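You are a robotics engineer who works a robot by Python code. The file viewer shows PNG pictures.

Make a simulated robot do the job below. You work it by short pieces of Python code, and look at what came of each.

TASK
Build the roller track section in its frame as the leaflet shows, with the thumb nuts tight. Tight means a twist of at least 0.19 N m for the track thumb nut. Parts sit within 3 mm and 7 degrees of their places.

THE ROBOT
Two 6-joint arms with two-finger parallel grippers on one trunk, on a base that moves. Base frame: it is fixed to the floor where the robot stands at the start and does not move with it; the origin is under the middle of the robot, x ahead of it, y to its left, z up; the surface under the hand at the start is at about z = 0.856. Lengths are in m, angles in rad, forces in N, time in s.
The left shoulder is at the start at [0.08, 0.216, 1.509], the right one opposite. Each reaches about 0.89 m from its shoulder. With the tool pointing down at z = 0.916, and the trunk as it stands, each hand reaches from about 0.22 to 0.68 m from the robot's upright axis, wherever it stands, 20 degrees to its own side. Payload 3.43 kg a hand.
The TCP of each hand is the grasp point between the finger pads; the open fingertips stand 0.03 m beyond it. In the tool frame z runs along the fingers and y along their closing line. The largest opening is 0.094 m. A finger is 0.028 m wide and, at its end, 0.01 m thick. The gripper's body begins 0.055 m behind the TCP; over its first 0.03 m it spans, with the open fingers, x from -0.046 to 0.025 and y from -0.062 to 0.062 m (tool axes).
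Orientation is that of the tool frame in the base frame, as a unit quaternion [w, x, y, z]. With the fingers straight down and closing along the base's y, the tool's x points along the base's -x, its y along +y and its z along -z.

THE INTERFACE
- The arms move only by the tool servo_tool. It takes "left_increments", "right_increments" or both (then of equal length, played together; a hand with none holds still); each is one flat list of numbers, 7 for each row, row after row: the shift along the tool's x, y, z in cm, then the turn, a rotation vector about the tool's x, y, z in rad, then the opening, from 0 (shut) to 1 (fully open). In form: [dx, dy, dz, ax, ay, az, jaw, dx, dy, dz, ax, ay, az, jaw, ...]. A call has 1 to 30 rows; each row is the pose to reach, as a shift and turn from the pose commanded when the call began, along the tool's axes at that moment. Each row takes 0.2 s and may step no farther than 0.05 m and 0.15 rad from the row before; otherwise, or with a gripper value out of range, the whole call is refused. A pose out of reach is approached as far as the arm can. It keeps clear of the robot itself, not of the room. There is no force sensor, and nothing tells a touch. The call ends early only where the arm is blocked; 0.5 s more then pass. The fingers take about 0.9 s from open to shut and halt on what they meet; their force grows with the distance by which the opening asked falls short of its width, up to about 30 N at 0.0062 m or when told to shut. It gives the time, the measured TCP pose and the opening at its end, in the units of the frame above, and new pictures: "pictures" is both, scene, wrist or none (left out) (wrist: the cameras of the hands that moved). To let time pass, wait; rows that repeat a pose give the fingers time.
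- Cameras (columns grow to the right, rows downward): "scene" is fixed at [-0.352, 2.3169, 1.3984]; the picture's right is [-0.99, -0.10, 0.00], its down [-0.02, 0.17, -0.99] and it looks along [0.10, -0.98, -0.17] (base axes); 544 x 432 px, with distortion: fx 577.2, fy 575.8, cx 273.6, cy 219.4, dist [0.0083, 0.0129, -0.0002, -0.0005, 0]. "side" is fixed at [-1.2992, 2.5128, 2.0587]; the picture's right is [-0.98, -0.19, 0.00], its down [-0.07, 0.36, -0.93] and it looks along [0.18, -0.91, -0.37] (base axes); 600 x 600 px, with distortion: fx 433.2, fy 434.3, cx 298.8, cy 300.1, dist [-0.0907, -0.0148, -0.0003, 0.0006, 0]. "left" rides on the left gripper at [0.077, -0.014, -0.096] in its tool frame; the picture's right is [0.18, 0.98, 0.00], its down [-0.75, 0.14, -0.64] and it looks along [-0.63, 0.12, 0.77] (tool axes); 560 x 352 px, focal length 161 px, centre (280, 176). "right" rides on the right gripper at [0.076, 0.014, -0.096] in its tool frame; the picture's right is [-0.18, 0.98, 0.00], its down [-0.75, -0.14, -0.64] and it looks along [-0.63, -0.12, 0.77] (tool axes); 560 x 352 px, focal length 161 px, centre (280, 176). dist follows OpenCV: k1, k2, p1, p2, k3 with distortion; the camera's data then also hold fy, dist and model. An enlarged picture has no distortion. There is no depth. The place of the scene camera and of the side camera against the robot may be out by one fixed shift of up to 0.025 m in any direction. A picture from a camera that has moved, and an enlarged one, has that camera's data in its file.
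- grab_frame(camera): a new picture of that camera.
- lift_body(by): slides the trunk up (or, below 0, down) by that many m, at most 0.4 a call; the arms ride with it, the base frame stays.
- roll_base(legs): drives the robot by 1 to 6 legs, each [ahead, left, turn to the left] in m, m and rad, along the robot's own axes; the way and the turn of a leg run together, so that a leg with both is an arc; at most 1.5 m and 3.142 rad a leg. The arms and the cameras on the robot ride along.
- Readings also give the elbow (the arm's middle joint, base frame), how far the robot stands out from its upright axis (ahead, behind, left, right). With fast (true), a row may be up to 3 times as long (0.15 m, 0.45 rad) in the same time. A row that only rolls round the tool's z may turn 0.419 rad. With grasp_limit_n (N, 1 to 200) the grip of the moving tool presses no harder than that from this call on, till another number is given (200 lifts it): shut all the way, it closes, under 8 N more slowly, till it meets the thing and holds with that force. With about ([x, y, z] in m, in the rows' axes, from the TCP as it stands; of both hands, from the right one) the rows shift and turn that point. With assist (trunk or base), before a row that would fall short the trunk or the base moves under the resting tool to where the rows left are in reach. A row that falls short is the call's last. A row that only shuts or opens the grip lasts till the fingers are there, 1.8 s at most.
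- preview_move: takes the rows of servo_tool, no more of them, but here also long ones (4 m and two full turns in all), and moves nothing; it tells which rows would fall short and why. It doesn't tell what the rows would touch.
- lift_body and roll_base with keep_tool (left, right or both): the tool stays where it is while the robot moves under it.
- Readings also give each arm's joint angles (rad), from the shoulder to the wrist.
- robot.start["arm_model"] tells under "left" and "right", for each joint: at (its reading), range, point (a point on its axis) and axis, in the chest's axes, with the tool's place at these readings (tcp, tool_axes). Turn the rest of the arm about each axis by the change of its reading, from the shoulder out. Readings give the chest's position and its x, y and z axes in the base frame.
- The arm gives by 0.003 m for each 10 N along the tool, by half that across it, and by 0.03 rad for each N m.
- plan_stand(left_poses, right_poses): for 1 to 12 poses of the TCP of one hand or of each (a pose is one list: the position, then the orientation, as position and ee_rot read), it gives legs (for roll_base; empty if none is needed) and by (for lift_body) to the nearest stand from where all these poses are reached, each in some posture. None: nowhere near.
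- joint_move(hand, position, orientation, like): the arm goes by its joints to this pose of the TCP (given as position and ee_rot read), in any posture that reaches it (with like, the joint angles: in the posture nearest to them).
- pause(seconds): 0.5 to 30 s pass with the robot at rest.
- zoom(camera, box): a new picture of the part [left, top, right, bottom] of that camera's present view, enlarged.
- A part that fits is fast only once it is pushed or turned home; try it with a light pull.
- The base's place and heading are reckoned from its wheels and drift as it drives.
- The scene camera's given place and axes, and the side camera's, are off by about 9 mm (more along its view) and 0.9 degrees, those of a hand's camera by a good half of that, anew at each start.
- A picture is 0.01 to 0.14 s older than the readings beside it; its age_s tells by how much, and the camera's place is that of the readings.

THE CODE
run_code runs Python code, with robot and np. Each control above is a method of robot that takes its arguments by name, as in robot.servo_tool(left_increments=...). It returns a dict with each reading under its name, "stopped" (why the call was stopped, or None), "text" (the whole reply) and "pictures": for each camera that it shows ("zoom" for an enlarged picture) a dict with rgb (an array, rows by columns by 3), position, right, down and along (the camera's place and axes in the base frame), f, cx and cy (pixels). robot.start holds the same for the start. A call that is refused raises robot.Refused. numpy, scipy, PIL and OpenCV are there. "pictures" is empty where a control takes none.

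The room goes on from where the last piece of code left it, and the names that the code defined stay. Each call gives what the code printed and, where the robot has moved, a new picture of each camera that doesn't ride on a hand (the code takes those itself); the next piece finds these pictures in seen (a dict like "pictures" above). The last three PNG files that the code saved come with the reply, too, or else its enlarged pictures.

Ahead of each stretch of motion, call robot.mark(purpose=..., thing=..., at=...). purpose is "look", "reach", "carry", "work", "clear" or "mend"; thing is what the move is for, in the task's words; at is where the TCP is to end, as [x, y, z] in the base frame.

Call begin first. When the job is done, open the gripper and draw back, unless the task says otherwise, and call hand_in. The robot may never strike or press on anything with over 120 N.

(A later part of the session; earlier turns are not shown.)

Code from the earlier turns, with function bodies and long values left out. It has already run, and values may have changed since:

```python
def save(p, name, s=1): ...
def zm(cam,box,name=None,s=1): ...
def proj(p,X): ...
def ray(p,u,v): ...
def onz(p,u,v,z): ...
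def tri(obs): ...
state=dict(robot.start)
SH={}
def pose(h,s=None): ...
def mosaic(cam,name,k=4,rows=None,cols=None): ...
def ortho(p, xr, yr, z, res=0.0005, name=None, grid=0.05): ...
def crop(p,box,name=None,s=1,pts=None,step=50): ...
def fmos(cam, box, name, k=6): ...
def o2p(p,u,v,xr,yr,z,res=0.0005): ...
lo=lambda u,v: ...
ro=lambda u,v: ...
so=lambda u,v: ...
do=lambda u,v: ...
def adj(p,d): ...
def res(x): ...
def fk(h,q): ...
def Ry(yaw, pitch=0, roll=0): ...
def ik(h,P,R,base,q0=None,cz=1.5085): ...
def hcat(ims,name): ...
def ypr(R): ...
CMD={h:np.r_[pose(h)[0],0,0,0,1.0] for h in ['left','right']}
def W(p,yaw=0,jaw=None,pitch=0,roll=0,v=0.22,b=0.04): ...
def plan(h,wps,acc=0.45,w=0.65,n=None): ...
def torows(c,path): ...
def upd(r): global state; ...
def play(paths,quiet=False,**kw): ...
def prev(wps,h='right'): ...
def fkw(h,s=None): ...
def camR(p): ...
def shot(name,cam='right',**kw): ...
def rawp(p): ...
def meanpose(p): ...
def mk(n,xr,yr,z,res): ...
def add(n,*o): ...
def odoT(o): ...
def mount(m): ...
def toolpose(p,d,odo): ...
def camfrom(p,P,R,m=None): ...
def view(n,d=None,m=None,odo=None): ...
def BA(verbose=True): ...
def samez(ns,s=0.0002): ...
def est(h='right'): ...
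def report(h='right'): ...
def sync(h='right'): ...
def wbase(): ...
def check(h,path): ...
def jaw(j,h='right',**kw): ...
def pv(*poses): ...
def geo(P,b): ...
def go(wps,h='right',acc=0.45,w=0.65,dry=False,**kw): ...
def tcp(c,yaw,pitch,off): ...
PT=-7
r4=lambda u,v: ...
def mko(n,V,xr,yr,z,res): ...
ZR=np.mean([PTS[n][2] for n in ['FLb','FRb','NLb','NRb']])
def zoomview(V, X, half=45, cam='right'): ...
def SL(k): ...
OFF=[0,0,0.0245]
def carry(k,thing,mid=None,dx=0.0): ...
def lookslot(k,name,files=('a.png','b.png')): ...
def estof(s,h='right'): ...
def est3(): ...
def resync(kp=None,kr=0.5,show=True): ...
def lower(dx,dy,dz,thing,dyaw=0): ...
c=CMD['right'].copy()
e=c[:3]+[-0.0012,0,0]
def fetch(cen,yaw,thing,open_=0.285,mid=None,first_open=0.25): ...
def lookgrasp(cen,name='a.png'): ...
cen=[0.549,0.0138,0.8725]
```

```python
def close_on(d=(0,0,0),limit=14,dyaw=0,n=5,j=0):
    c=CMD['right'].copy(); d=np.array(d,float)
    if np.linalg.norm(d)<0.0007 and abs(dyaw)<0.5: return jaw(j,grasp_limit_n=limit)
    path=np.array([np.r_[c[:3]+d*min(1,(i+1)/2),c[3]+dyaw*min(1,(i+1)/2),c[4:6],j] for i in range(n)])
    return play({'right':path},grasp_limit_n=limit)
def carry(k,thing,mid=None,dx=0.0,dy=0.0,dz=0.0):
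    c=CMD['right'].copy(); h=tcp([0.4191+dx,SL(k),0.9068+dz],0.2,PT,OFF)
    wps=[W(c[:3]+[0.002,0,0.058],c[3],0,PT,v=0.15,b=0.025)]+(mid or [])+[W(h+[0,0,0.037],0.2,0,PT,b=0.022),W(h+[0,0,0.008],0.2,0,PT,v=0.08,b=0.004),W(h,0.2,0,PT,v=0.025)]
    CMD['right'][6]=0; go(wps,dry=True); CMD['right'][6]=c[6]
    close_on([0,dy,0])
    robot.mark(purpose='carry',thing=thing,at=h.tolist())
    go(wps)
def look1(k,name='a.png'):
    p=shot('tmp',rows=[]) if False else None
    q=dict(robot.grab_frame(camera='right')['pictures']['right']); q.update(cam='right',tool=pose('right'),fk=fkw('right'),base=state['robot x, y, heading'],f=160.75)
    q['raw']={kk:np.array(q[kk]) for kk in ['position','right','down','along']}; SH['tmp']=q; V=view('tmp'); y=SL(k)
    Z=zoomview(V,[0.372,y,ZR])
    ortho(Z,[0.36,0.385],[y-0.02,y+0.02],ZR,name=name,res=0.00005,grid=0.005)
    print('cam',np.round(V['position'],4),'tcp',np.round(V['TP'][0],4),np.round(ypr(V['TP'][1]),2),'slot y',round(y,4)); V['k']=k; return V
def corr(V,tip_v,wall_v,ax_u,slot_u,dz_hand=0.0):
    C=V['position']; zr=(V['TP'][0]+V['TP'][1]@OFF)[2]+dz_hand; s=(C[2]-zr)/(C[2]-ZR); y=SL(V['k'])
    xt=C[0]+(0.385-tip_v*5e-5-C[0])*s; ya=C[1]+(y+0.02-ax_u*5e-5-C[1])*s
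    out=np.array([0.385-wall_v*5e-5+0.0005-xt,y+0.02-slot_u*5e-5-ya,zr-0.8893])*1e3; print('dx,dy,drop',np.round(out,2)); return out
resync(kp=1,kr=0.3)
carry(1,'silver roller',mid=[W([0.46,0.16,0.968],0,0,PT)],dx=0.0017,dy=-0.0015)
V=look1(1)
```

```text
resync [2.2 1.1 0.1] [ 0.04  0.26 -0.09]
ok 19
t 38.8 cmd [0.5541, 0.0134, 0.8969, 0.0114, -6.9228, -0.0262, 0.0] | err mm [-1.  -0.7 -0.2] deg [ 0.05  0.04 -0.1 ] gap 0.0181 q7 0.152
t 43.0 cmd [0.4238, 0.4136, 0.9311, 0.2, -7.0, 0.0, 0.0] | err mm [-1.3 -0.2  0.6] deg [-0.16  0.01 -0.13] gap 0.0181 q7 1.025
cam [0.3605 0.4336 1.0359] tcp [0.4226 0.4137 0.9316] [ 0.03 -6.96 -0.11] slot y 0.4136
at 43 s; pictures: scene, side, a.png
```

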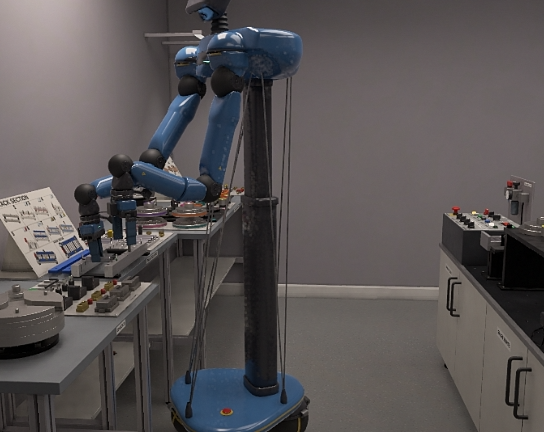

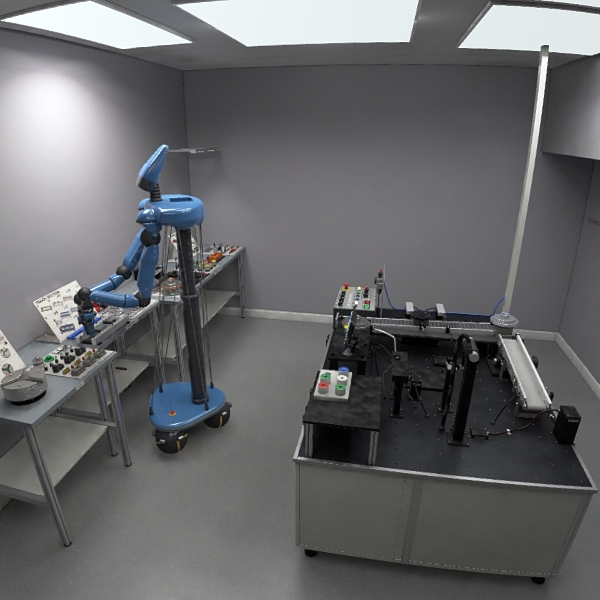

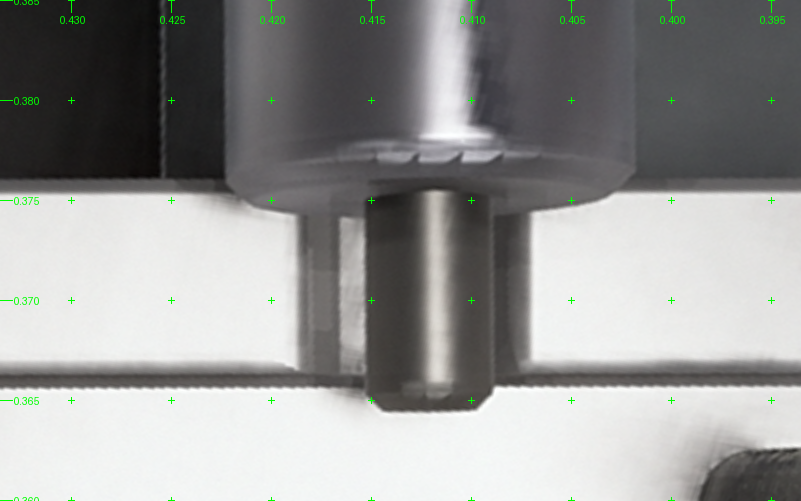

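```python
def nudge(dx,dy,dz,thing,dyaw=0,purpose='carry'):
    c=CMD['right'].copy(); e=c[:3]+np.array([dx,dy,dz])/1e3
    robot.mark(purpose=purpose,thing=thing,at=e.tolist())
    go([W(e,c[3]+dyaw,c[6],c[4],c[5],v=0.012)])
d=corr(V,411,374,429,414.5)
nudge(d[0],d[1],-2,'silver roller')
V=look1(1)
```

```text
dx,dy,drop [ 2.57 -0.45 18.  ]
t 43.8 cmd [0.4264, 0.4131, 0.9291, 0.2, -7.0, 0.0, 0.0] | err mm [-0.2 -0.7  1.4] deg [-0.13  0.17 -0.21] gap 0.0181 q7 1.019
cam [0.3637 0.4321 1.0342] tcp [0.4261 0.412  0.9302] [ 0.02 -6.82 -0.19] slot y 0.4136
at 44 s; pictures: scene, side, a.png
```

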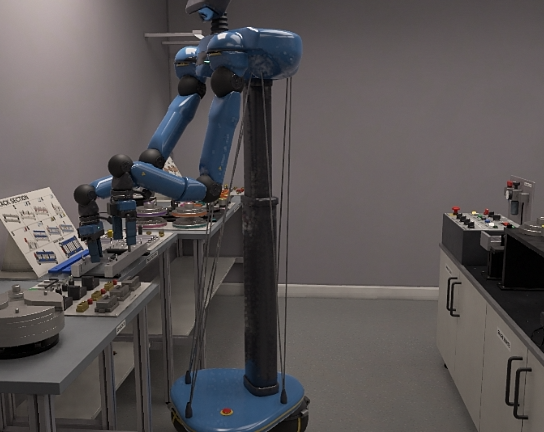

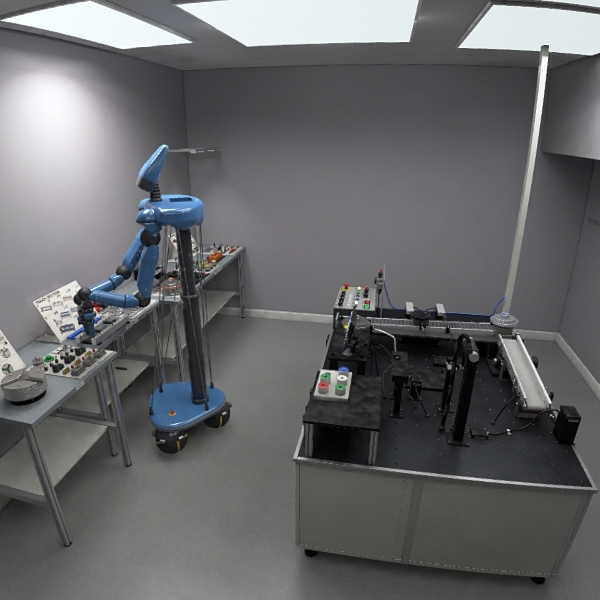

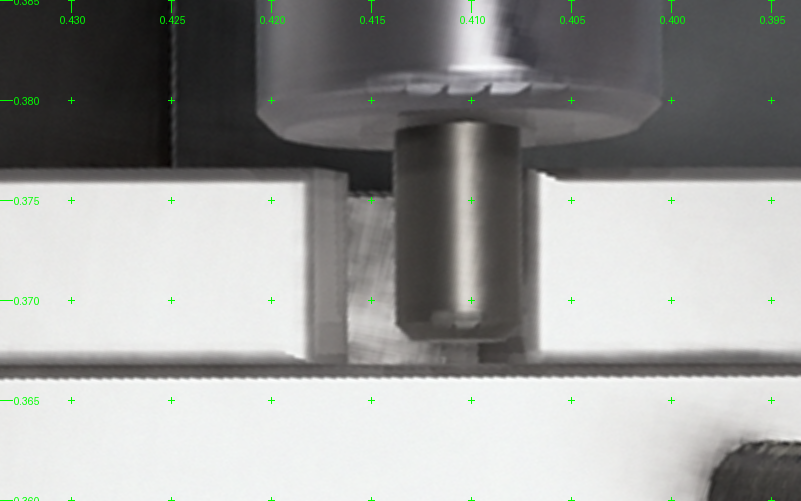

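```python
d=corr(V,340,364,459,423)
lower(d[0],d[1],d[2]-0.3,'silver roller')
V=look1(1)
def sceneslot(k,name='c.png',s=1.2):
    u,v=proj(view('S0'),[0.425,SL(k),0.9]); S=SH['S0']; u=(u-S['cx'])/6+273.6; v=(v-S['cy'])/6+219.4
    return zm('scene',[u-26,v-20,u+26,v+20],name,s)
p=sceneslot(1)
```

```text
dx,dy,drop [-0.51  0.84 16.54]
t 44.8 cmd [0.4258, 0.414, 0.9129, 0.2, -7.0, 0.0, 0.0] | err mm [-0.2 -1.6  0.4] deg [-0.2   0.2  -0.13] gap 0.0181 q7 1.014
cam [0.3627 0.4326 1.0176] tcp [0.4251 0.4127 0.9136] [-0.04 -6.81 -0.12] slot y 0.4136
at 45 s; pictures: scene, side, a.png, c.png
```

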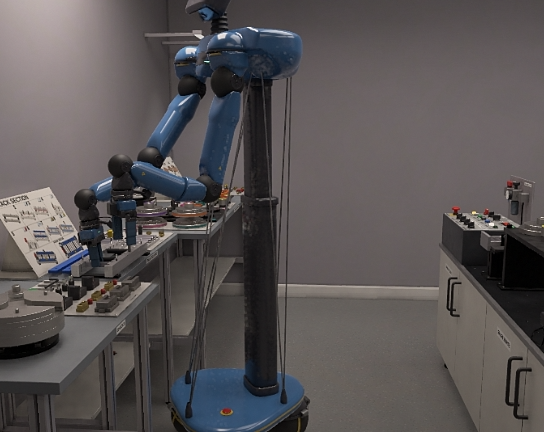

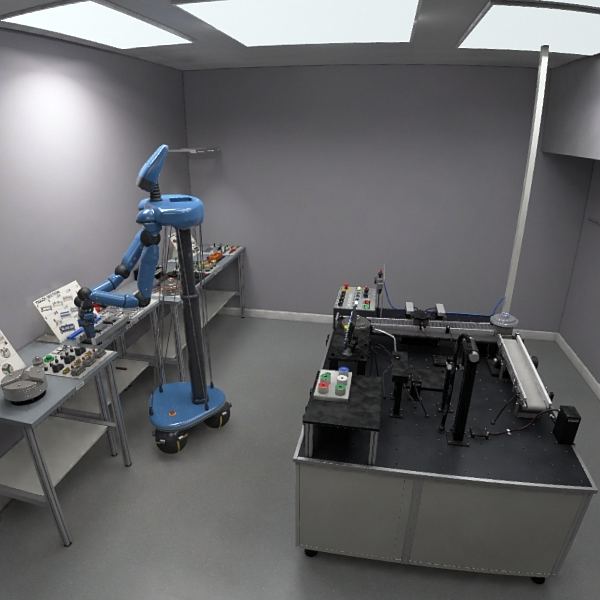

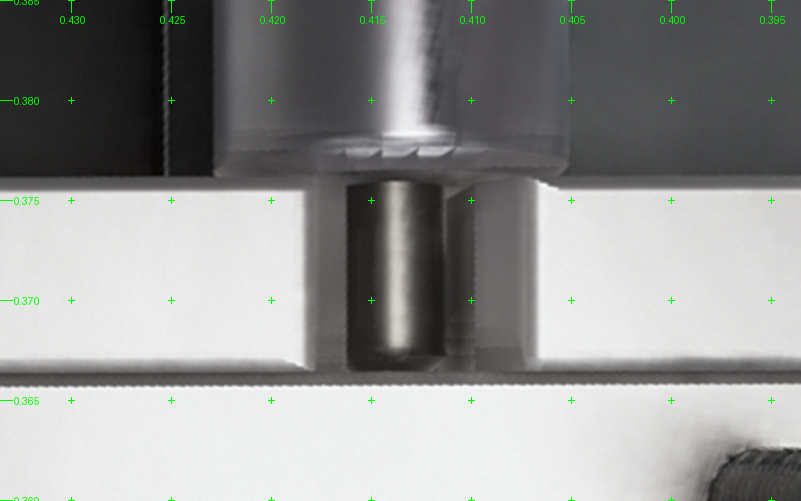

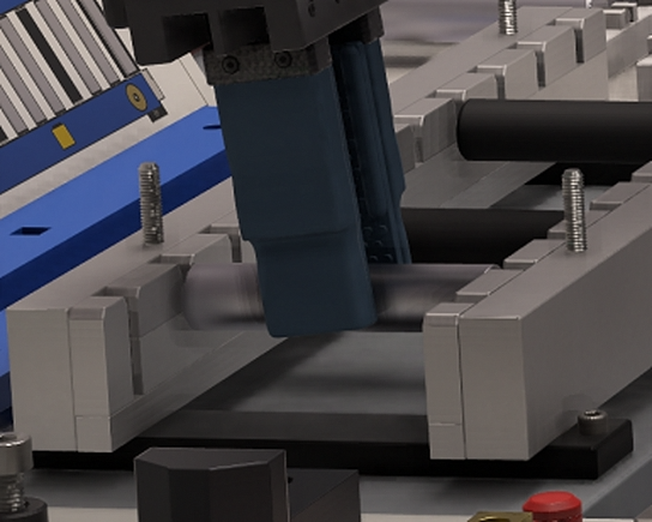

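```python
def SL(k): return 0.2095+0.03385*(7-k)
def wallx(y): return 0.3655+0.005*(y-0.21)
def cycle(cen,yaw,k,mid1,mid2=None,open_=0.285):
    g=fetch(cen,yaw,'silver roller',mid=mid1,open_=open_)
    resync(kp=1,kr=0.3); c=CMD['right']; loc=Ry(yaw).T@(c[:3]-g)   # tool axes: x back, y left
    ahead=-loc[0]; side=loc[1]
    if abs(side)>0.003 or abs(loc[2])>0.003: raise RuntimeError('off %s'%loc)
    dx=wallx(SL(k))+0.0538+ahead+0.0007-0.4191
    c0=CMD['right'].copy(); h=tcp([0.4191+dx,SL(k)+0.0002,0.9066-loc[2]],0.1,PT,OFF)
    wps=[W(c0[:3]+[0.002,0,0.058],c0[3],0,PT,v=0.15,b=0.025)]+(mid2 or mid1 or [])+[W(h+[0,0,0.037],0.1,0,PT,b=0.022),W(h+[0,0,0.008],0.1,0,PT,v=0.08,b=0.004),W(h,0.1,0,PT,v=0.025)]
    wps=[dict(q,x=np.r_[q['x'][:6],0]) for q in wps]
    j=CMD['right'][6]; CMD['right'][6]=0
    try: go(wps,dry=True)
    finally: CMD['right'][6]=j
    close_on(Ry(yaw)@[0,-side,0])
    if not 0.017<state['right_finger_gap']<0.0195: raise RuntimeError('gap')
    robot.mark(purpose='carry',thing='silver roller',at=h.tolist())
    go(wps); return look1(k)
V=cycle([0.549,-0.0235,0.8725],0,2,[W([0.46,0.16,0.968],0,0.285,PT)])
```

```text
t 45.5 cmd [0.4258, 0.414, 0.9129, 0.2, -7.0, 0.0, 0.25] | err mm [-1.4 -1.4  0.8] deg [-0.19  0.23 -0.08] gap 0.0239 q7 1.014
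resync [-1.6 -1.6  0.8] [-0.18  0.25 -0.06]
t 49.9 cmd [0.552, -0.0235, 0.8968, 0.0, -7.0, 0.0, 0.285] | err mm [ 1.  -1.3 -0.2] deg [-0.08  0.    0.01] gap 0.027 q7 0.061
resync [ 0.5 -1.3  0.1] [-0.1   0.02  0.03]
ok 19
t 51.9 cmd [0.5525, -0.0235, 0.8969, -0.0314, -6.9943, 0.0088, 0.0] | err mm [ 0.7  0.1 -0.1] deg [ 0.01 -0.03 -0.07] gap 0.0181 q7 0.066
t 56.0 cmd [0.4244, 0.379, 0.931, 0.1, -7.0, 0.0, 0.0] | err mm [ 1.3  1.3 -0. ] deg [-0.29  0.31  0.09] gap 0.0181 q7 0.998
cam [0.3635 0.3995 1.0349] tcp [0.4261 0.3799 0.9309] [-0.15 -6.65  0.12] slot y 0.3787
at 56 s; pictures: scene, side, a.png
```

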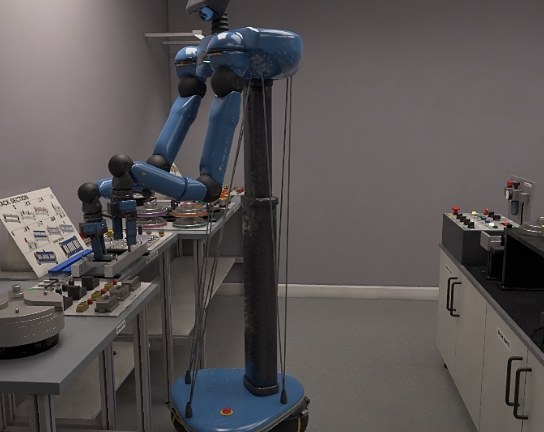

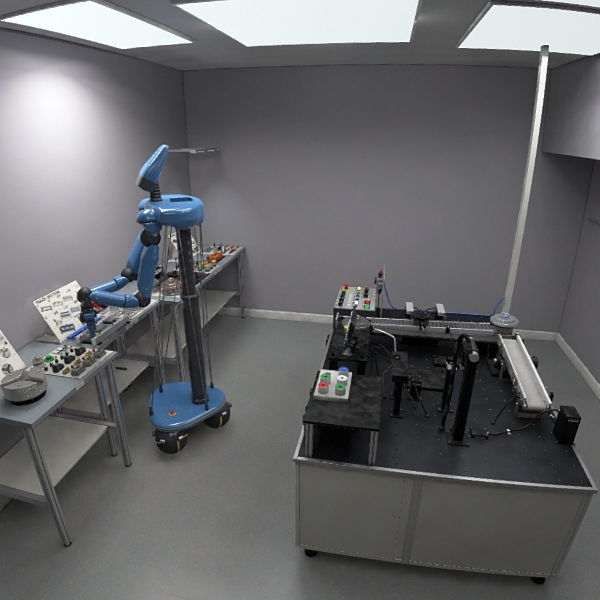

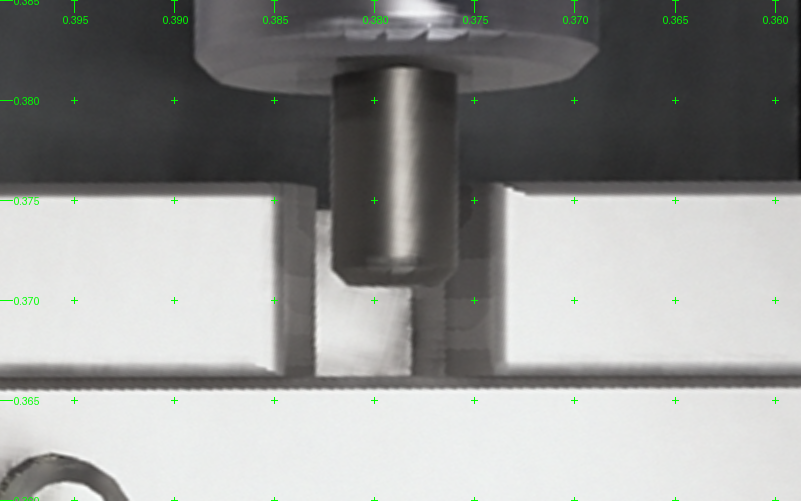

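```python
d=corr(V,287,376,394,390.5)
nudge(d[0],d[1],-2,'silver roller',dyaw=0.15)
V=look1(2)
```

```text
dx,dy,drop [-3.59 -0.85 17.28]
t 56.8 cmd [0.4208, 0.3781, 0.929, 0.25, -7.0, 0.0, 0.0] | err mm [ 0.9  2.  -1.3] deg [ 0.09 -0.19 -0.03] gap 0.0181 q7 0.993
cam [0.3595 0.3999 1.0324] tcp [0.4213 0.3804 0.9279] [ 0.3  -7.18 -0.03] slot y 0.3787
at 57 s; pictures: scene, side, a.png
```

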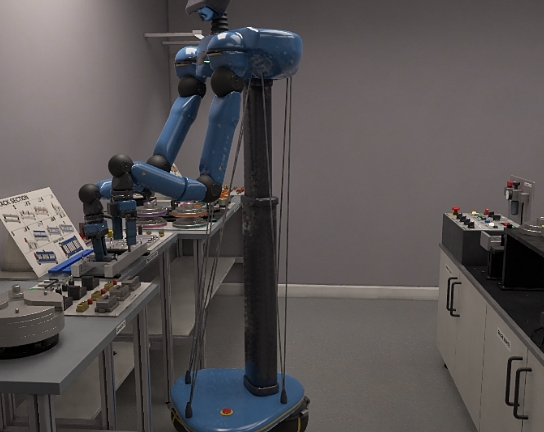

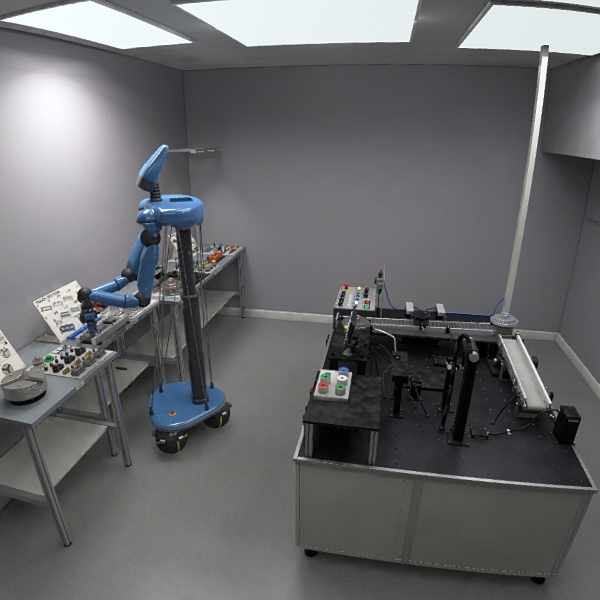

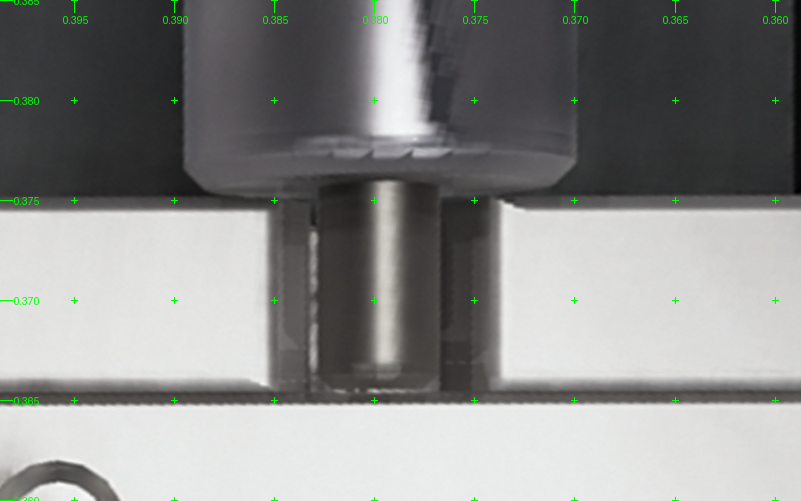

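```python
def seat(V,*px):
    d=corr(V,*px); z0=V['TP'][0][2]
    c=CMD['right'].copy(); dd=np.array([d[0],d[1],0])/1e3; e=c[:3]+dd+[0,0,-(d[2]-0.2)/1e3]
    robot.mark(purpose='carry',thing='silver roller',at=e.tolist())
    go([W(c[:3]+dd+[0,0,-0.001],c[3],0,PT,v=0.02,b=0.001),W(e,c[3],0,PT,v=0.035)])
    V2=look1(V['k'],'b.png'); sceneslot(V['k'],'c.png',1.0)
    miss=d[2]-(z0-V2['TP'][0][2])*1e3; print('short of floor by',round(miss,1))
    if miss>2.5: raise RuntimeError('not seated')
def cycle(cen,yaw,k,mid1,mid2=None,open_=0.285):
    g=fetch(cen,yaw,'silver roller',mid=mid1,open_=open_)
    resync(kp=1,kr=0.3); c=CMD['right']; loc=Ry(yaw).T@(c[:3]-g)   # tool axes: x back, y left, z down
    ahead=-loc[0]; side=loc[1]
    if abs(side)>0.003 or abs(loc[2])>0.003: raise RuntimeError('off %s'%loc)
    c0=CMD['right'].copy(); h=tcp([wallx(SL(k))+0.0534+ahead,SL(k),0.9076-loc[2]],0.2,PT,OFF)
    wps=[W(c0[:3]+[0.002,0,0.058],c0[3],0,PT,v=0.15,b=0.025)]+(mid2 or mid1 or [])+[W(h+[0,0,0.037],0.2,0,PT,b=0.022),W(h+[0,0,0.008],0.2,0,PT,v=0.08,b=0.004),W(h,0.2,0,PT,v=0.025)]
    wps=[dict(q,x=np.r_[q['x'][:6],0]) for q in wps]
    j=CMD['right'][6]; CMD['right'][6]=0
    try: go(wps,dry=True)
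    finally: CMD['right'][6]=j
    close_on(Ry(yaw)@[0,-side,0])
    if not 0.017<state['right_finger_gap']<0.0195: raise RuntimeError('gap')
    robot.mark(purpose='carry',thing='silver roller',at=h.tolist())
    go(wps); return look1(k)
seat(V,389,391,380,385)
V=cycle([0.549,-0.0605,0.8725],0,4,[W([0.46,0.13,0.968],0,0.285,PT)])
```

```text
dx,dy,drop [ 0.57 -0.81 14.25]
t 57.7 cmd [0.4213, 0.3773, 0.915, 0.25, -7.0, 0.0, 0.0] | err mm [ 0.6  1.6 -0.2] deg [ 0.09 -0.22 -0.13] gap 0.0181 q7 0.988
cam [0.3602 0.3986 1.0191] tcp [0.422  0.379  0.9146] [ 0.31 -7.17 -0.13] slot y 0.3787
short of floor by 1.0
t 58.4 cmd [0.4213, 0.3773, 0.915, 0.25, -7.0, 0.0, 0.25] | err mm [-1.6  1.2 -0.7] deg [ 0.08 -0.23 -0.12] gap 0.0232 q7 0.99
resync [-1.1  1.7 -0.2] [ 0.08 -0.2  -0.1 ]
t 62.7 cmd [0.552, -0.0605, 0.8968, 0.0, -7.0, 0.0, 0.285] | err mm [ 1.6  1.1 -0.1] deg [ 0.2  -0.16 -0.  ] gap 0.0269 q7 -0.03
resync [ 1.4  0.7 -0.2] [ 0.18 -0.16  0.  ]
ok 18
t 64.5 cmd [0.5534, -0.0605, 0.8967, 0.0541, -7.0468, 0.0008, 0.0] | err mm [-0.2  0.1 -0.7] deg [ 0.09 -0.05 -0.01] gap 0.018 q7 -0.03
t 68.4 cmd [0.4238, 0.3111, 0.9318, 0.2, -7.0, 0.0, 0.0] | err mm [-0.3 -0.9 -1. ] deg [-0.06  0.11  0.02] gap 0.018 q7 0.925
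cam [0.3613 0.3297 1.0352] tcp [0.4236 0.3102 0.931 ] [ 0.13 -6.89  0.04] slot y 0.311
at 68 s; pictures: scene, side, b.png, c.png, a.png
```

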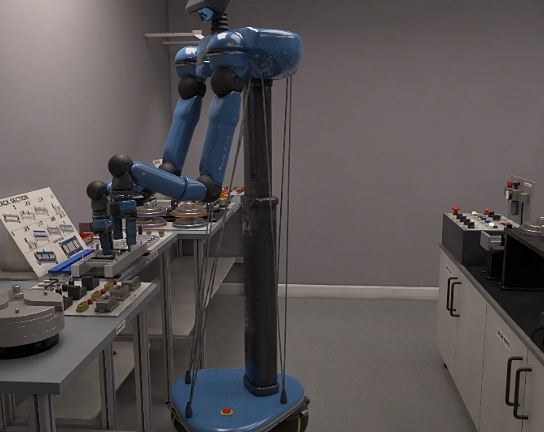

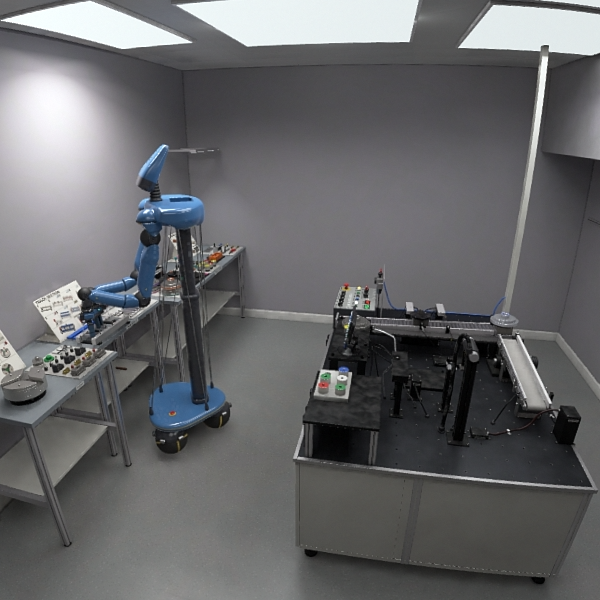

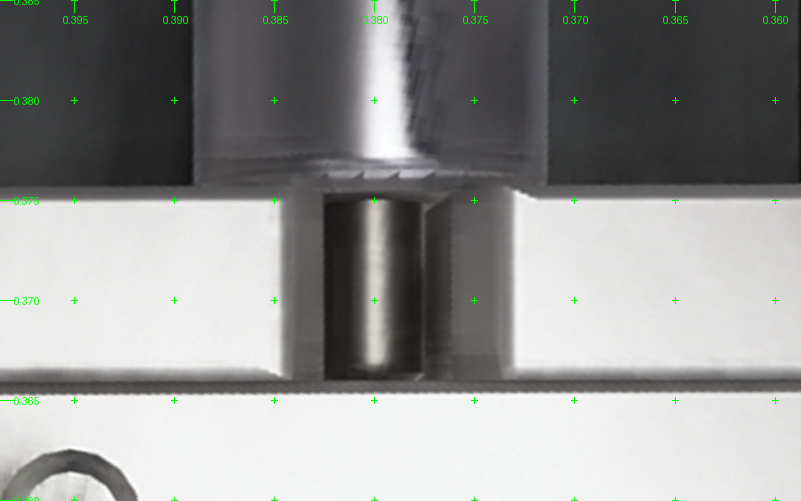

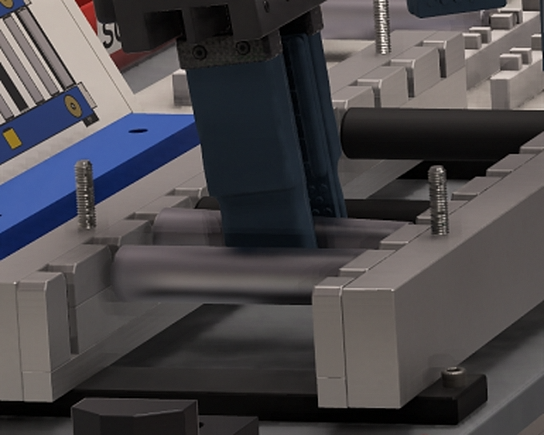

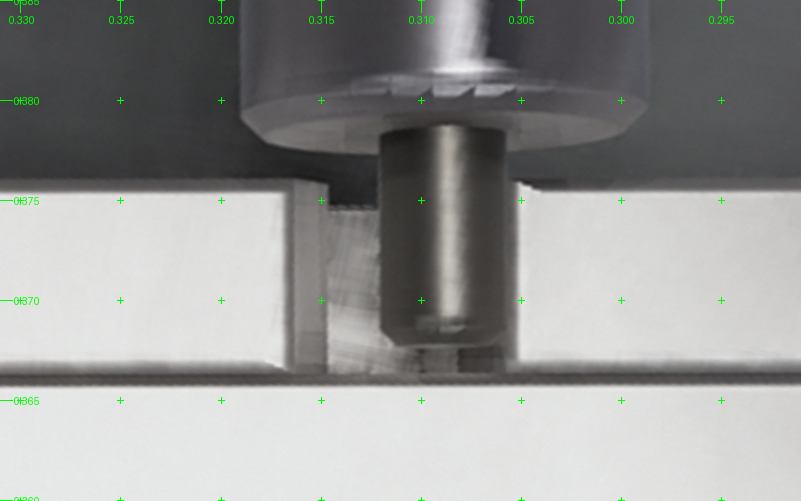

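```python
seat(V,347,373,443,402)
V=cycle([0.4192,-0.0235,0.8725],0,5,[W([0.424,0.09,0.968],0,0.285,PT)])
```

```text
dx,dy,drop [-0.48  1.   17.35]
t 69.5 cmd [0.4233, 0.3121, 0.9146, 0.2, -7.0, 0.0, 0.0] | err mm [ 0.3 -0.3 -1.5] deg [-0.13  0.01 -0.03] gap 0.018 q7 0.922
cam [0.361  0.3316 1.0175] tcp [0.4232 0.3119 0.9133] [ 0.11 -6.95 -0.03] slot y 0.311
short of floor by -0.3
t 71.1 cmd [0.4233, 0.3121, 0.9146, 0.2, -7.0, 0.0, 0.25] | err mm [ 0.3  0.8 -1.1] deg [-0.1  -0.05  0.38] gap 0.0258 q7 0.92
resync [-0.2  0.6 -1.1] [-0.11 -0.04  0.36]
t 74.9 cmd [0.4222, -0.0235, 0.8968, 0.0, -7.0, 0.0, 0.285] | err mm [ 1.6 -1.5 -0.3] deg [-0.08 -0.   -0.01] gap 0.0266 q7 0.091
resync [ 1.3 -1.1  0.1] [-0.08  0.   -0.04]
ok 16
t 76.6 cmd [0.4235, -0.0235, 0.8969, -0.0251, -6.999, -0.0115, 0.0] | err mm [-1.4  0.2  0.4] deg [-0.04 -0.11 -0.09] gap 0.0179 q7 0.099
t 80.0 cmd [0.4235, 0.2772, 0.932, 0.2, -7.0, 0.0, 0.0] | err mm [-2.2  0.9 -1. ] deg [-0.27 -0.12 -0.07] gap 0.0179 q7 0.888
cam [0.3594 0.2977 1.036 ] tcp [0.4212 0.2777 0.9316] [-0.08 -7.13 -0.1 ] slot y 0.2772
at 80 s; pictures: scene, side, b.png, c.png, a.png
```

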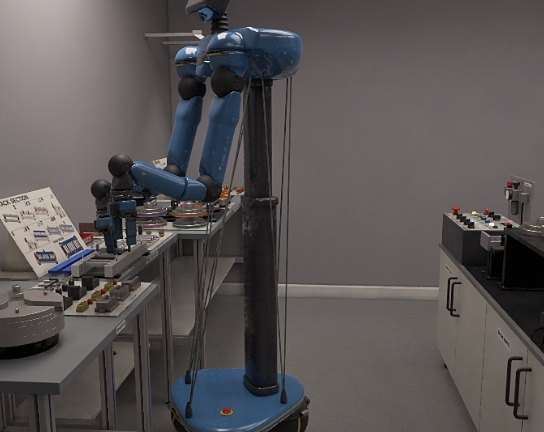

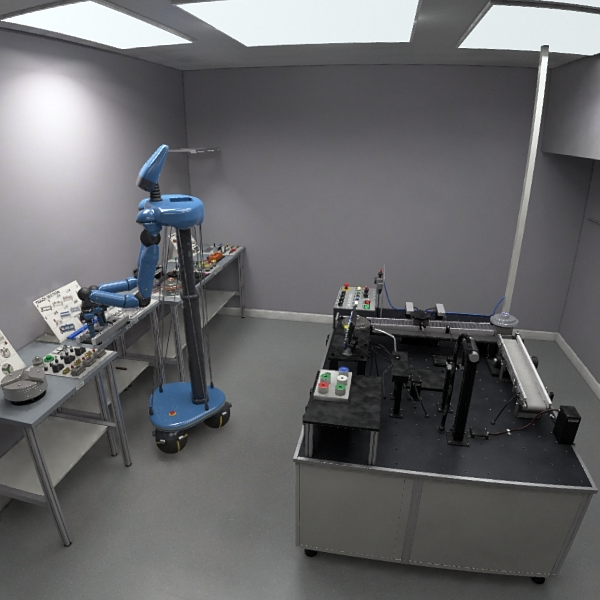

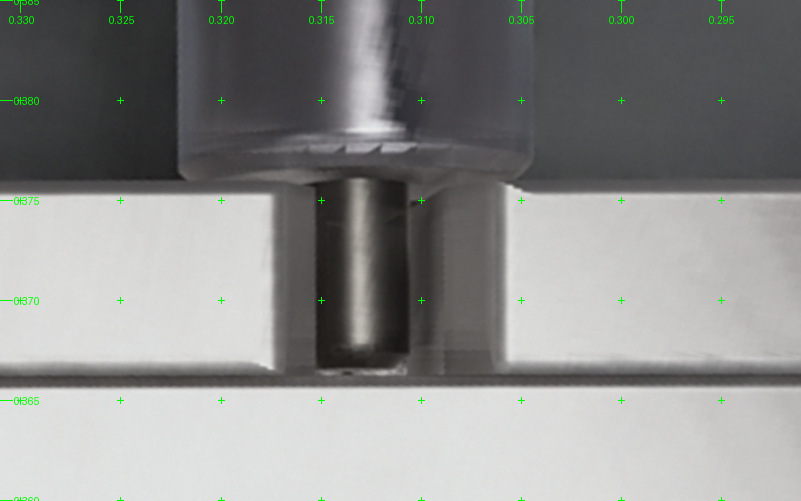

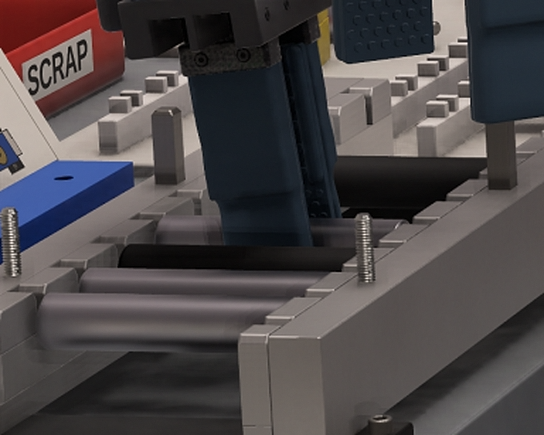

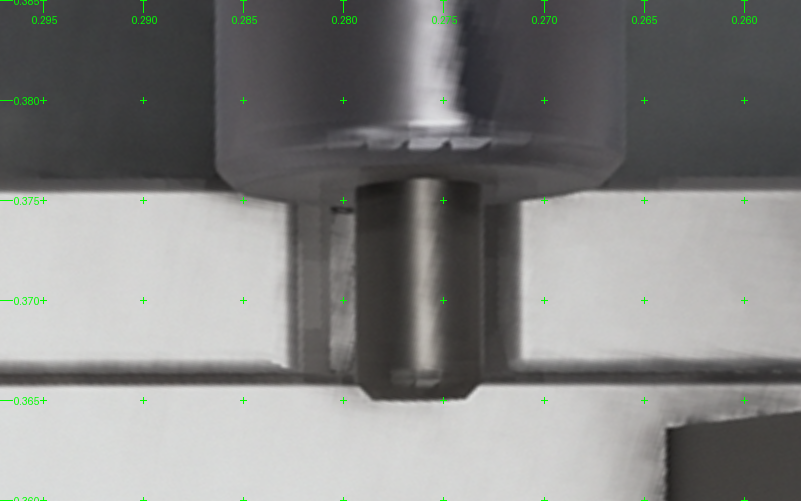

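```python
d=corr(V,401,371,419,405)
nudge(d[0]-0.2,d[1],-2.5,'silver roller',dyaw=0.15)
V=look1(5)
```

```text
dx,dy,drop [ 2.3  -0.47 17.99]
t 80.9 cmd [0.4256, 0.2767, 0.9295, 0.35, -7.0, 0.0, 0.0] | err mm [-1.3  1.  -1.2] deg [ 0.08  0.33 -0.05] gap 0.0179 q7 0.876
cam [0.3611 0.2968 1.0326] tcp [0.4239 0.2775 0.9286] [ 0.43 -6.7  -0.06] slot y 0.2772
at 81 s; pictures: scene, side, a.png
```

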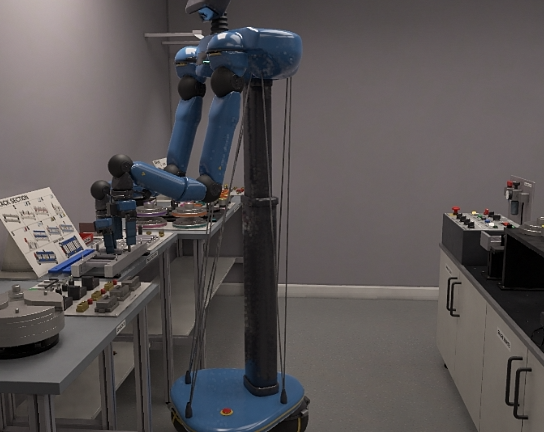

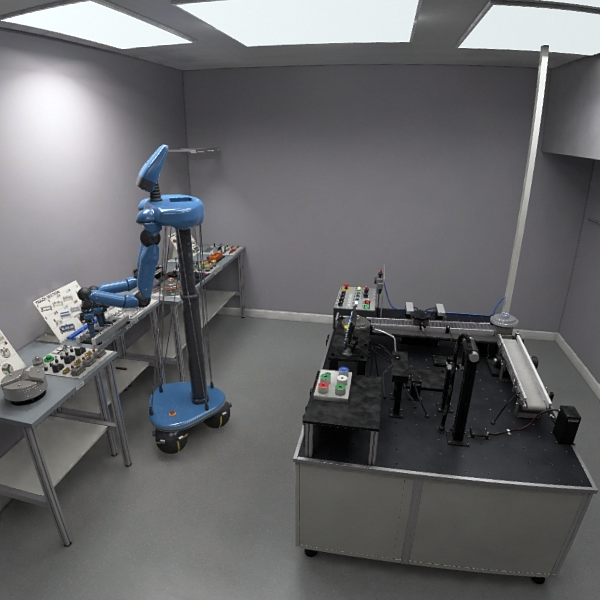

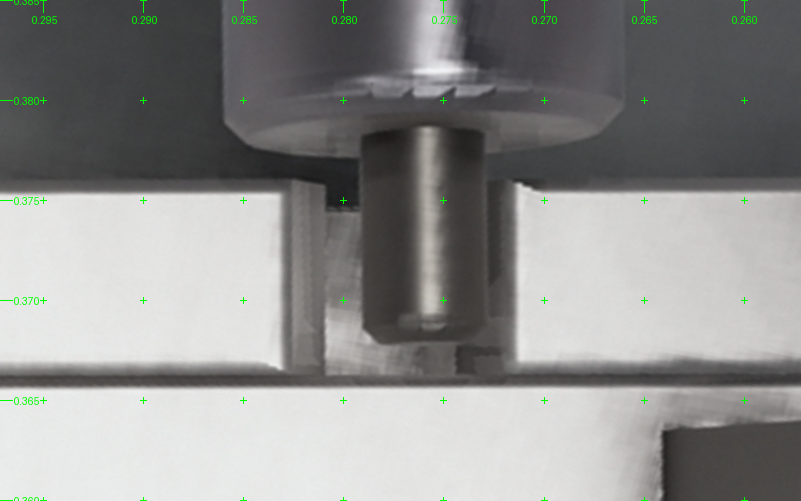

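```python
seat(V,346,374,424,399.5)
V=cycle([0.4192,-0.0605,0.8725],0,6,[W([0.426,0.07,0.968],0,0.285,PT)])
```

```text
dx,dy,drop [-0.68  0.52 15.01]
t 81.8 cmd [0.425, 0.2773, 0.9147, 0.35, -7.0, 0.0, 0.0] | err mm [-1.4  0.9 -0.7] deg [ 0.11  0.34 -0.09] gap 0.0179 q7 0.873
cam [0.3606 0.2974 1.0177] tcp [0.4233 0.278  0.9137] [ 0.43 -6.71 -0.05] slot y 0.2772
short of floor by 0.1
t 83.6 cmd [0.425, 0.2773, 0.9147, 0.35, -7.0, 0.0, 0.25] | err mm [-1.2  0.5 -1. ] deg [-0.05  0.16 -0.32] gap 0.0232 q7 0.876
resync [-1.3  0.7 -0.2] [-0.05  0.19 -0.32]
t 87.3 cmd [0.4222, -0.0605, 0.8968, 0.0, -7.0, 0.0, 0.285] | err mm [-1.4  0.7 -1. ] deg [-0.01  0.01  0.16] gap 0.0273 q7 -0.04
resync [-1.8  0.7 -0.5] [-0.04  0.04  0.17]
ok 16
t 89.3 cmd [0.4204, -0.0605, 0.8963, -0.0113, -6.9895, 0.0497, 0.0] | err mm [ 1.4 -0.5  0.8] deg [0.   0.09 0.11] gap 0.0184 q7 -0.047
t 92.8 cmd [0.4203, 0.2434, 0.9314, 0.2, -7.0, 0.0, 0.0] | err mm [ 1.5 -1.9 -0.6] deg [-0.24  0.04  0.16] gap 0.0184 q7 0.829
cam [0.3595 0.2608 1.0348] tcp [0.4216 0.2413 0.9304] [-0.05 -6.97  0.16] slot y 0.2433
at 93 s; pictures: scene, side, b.png, c.png, a.png
```

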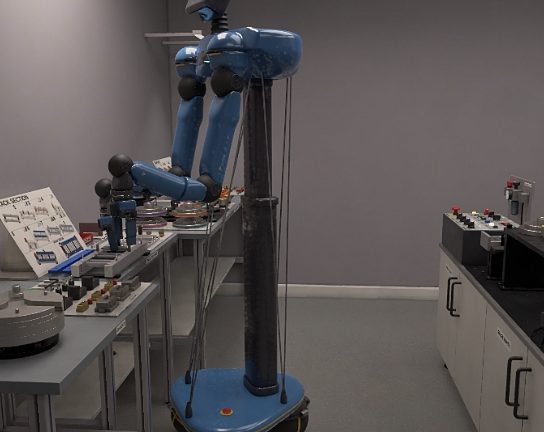

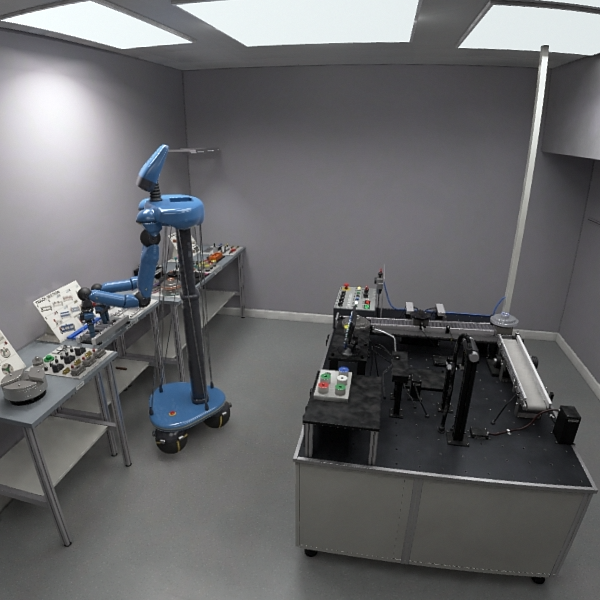

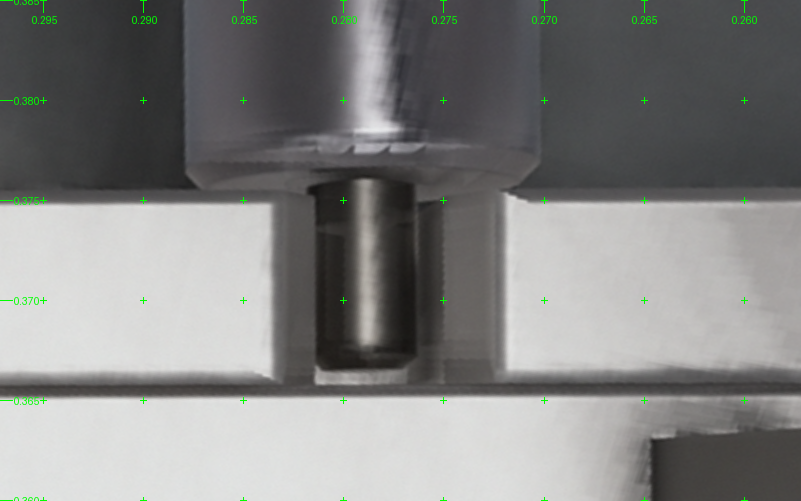

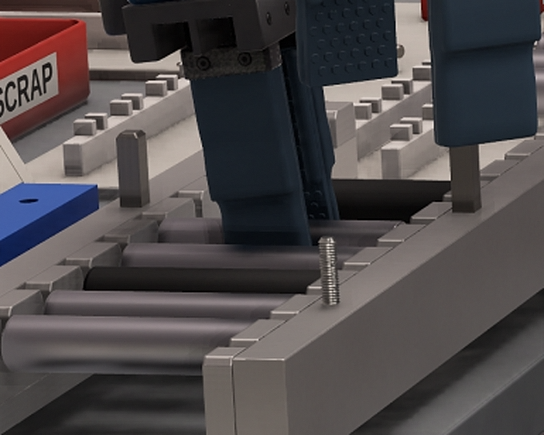

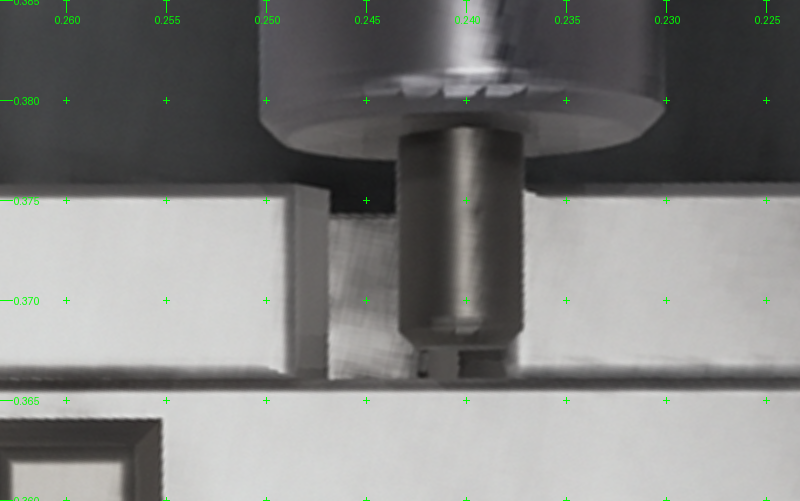

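```python
seat(V,349,378,458,402)
V=cycle([0.4192,-0.0975,0.8725],0,8,[W([0.43,0.04,0.968],0,0.285,PT)])
```

```text
dx,dy,drop [-0.58  1.85 16.83]
t 93.9 cmd [0.4197, 0.2452, 0.9147, 0.2, -7.0, 0.0, 0.0] | err mm [ 1.1 -1.5 -0. ] deg [-0.29  0.09  0.15] gap 0.0184 q7 0.831
cam [0.3584 0.2633 1.0192] tcp [0.4206 0.2437 0.9149] [-0.08 -6.91  0.1 ] slot y 0.2433
short of floor by 1.3
t 94.7 cmd [0.4197, 0.2452, 0.9147, 0.2, -7.0, 0.0, 0.25] | err mm [ 1.2 -1.5  0.4] deg [0.1  0.02 0.02] gap 0.024 q7 0.826
resync [ 1.2 -1.4  0.8] [0.07 0.05 0.03]
t 98.5 cmd [0.4222, -0.0975, 0.8968, 0.0, -7.0, 0.0, 0.285] | err mm [-0.1  1.7 -1.2] deg [ 0.25 -0.06 -0.16] gap 0.0271 q7 -0.175
resync [-0.7  1.2 -0.5] [ 0.23 -0.1  -0.16]
ok 15
t 100.9 cmd [0.4215, -0.0975, 0.8963, 0.0677, -7.0302, -0.0469, 0.0] | err mm [ 0.7 -0.   0.3] deg [ 0.09 -0.05 -0.1 ] gap 0.0181 q7 -0.18
t 104.3 cmd [0.421, 0.1757, 0.9314, 0.2, -7.0, 0.0, 0.0] | err mm [ 1.4 -1.7  0.7] deg [ 0.01 -0.05  0.15] gap 0.0181 q7 0.695
cam [0.3599 0.1934 1.0367] tcp [0.422  0.1741 0.9323] [ 0.19 -6.98  0.14] slot y 0.1757
at 104 s; pictures: scene, side, b.png, c.png, a.png
```

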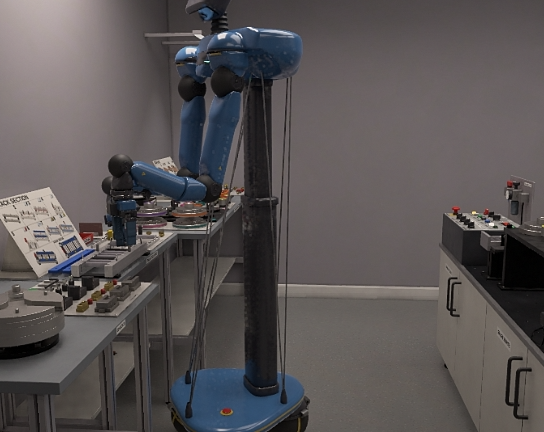

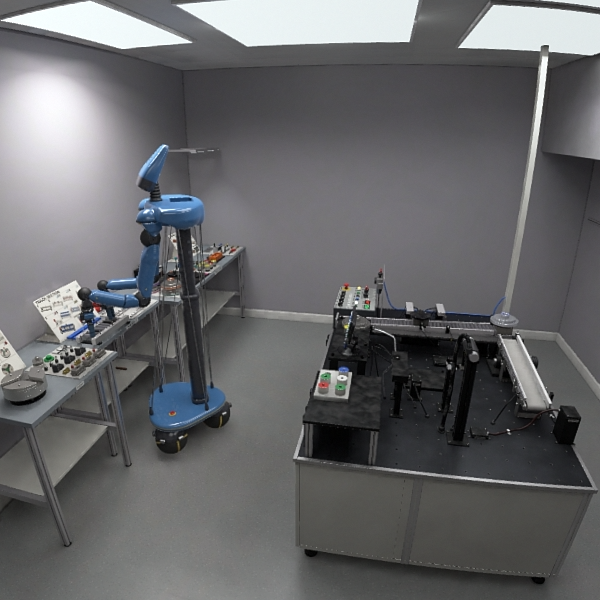

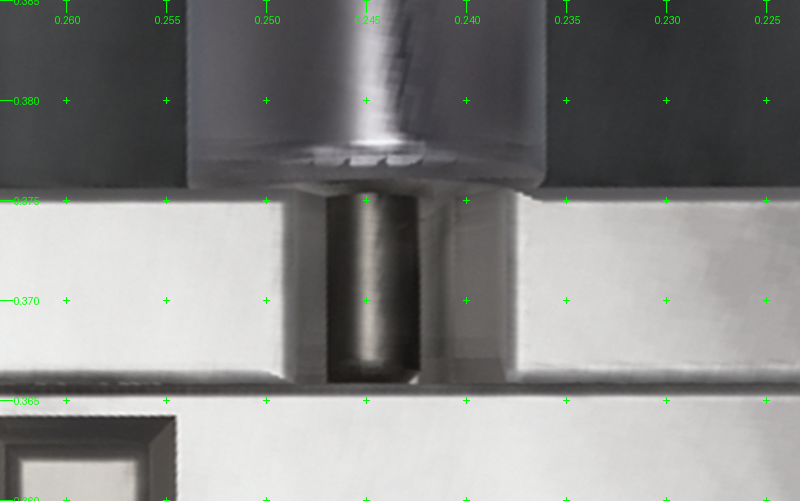

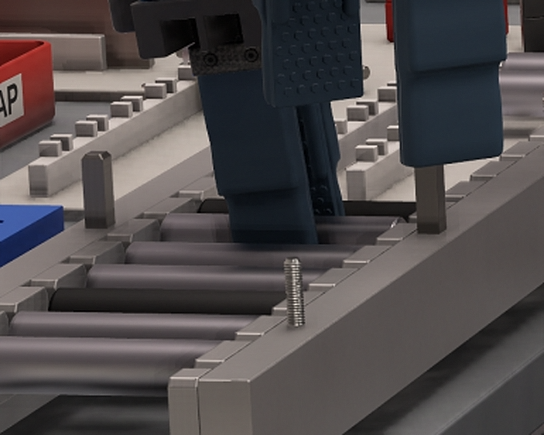

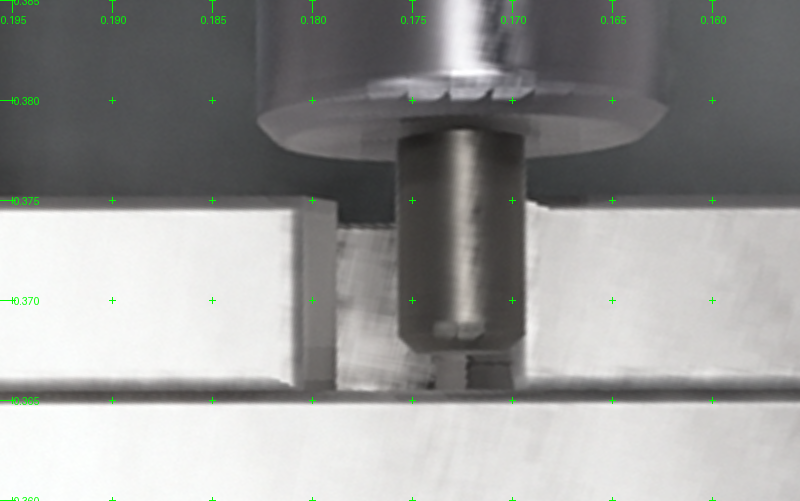

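```python
seat(V,352,390,461.5,409.5)
V=cycle([0.4192,-0.1345,0.8725],0,9,[W([0.432,0.01,0.968],0,0.285,PT)])
```

```text
dx,dy,drop [-0.95  1.36 18.72]
t 105.4 cmd [0.42, 0.177, 0.9129, 0.2, -7.0, 0.0, 0.0] | err mm [ 1.6 -1.8  0.1] deg [ 0.01 -0.06  0.15] gap 0.0181 q7 0.695
cam [0.3595 0.1944 1.0176] tcp [0.4215 0.1752 0.9132] [ 0.17 -7.01  0.18] slot y 0.1757
short of floor by -0.4
t 106.2 cmd [0.42, 0.177, 0.9129, 0.2, -7.0, 0.0, 0.25] | err mm [ 2.1 -1.3  0.2] deg [0.01 0.   0.21] gap 0.024 q7 0.695
resync [ 1.9 -1.4  0.4] [-0.04  0.02  0.23]
t 109.8 cmd [0.4222, -0.1345, 0.8968, 0.0, -7.0, 0.0, 0.285] | err mm [-0.7  1.3  0.6] deg [ 0.2   0.01 -0.13] gap 0.0267 q7 -0.304
resync [-1.   1.2  0.2] [ 0.16 -0.01 -0.14]
ok 15
t 111.8 cmd [0.4212, -0.1345, 0.8971, 0.0492, -7.0036, -0.0415, 0.0] | err mm [ 1.  -0.6  0.9] deg [ 0.04  0.05 -0.15] gap 0.0179 q7 -0.307
t 115.2 cmd [0.4205, 0.1418, 0.9322, 0.2, -7.0, 0.0, 0.0] | err mm [ 2.  -1.2  1.1] deg [-0.09  0.12 -0.02] gap 0.0179 q7 0.618
cam [0.3601 0.1601 1.037 ] tcp [0.4223 0.1405 0.9328] [ 0.11 -6.91 -0.02] slot y 0.1418
at 115 s; pictures: scene, side, b.png, c.png, a.png
```

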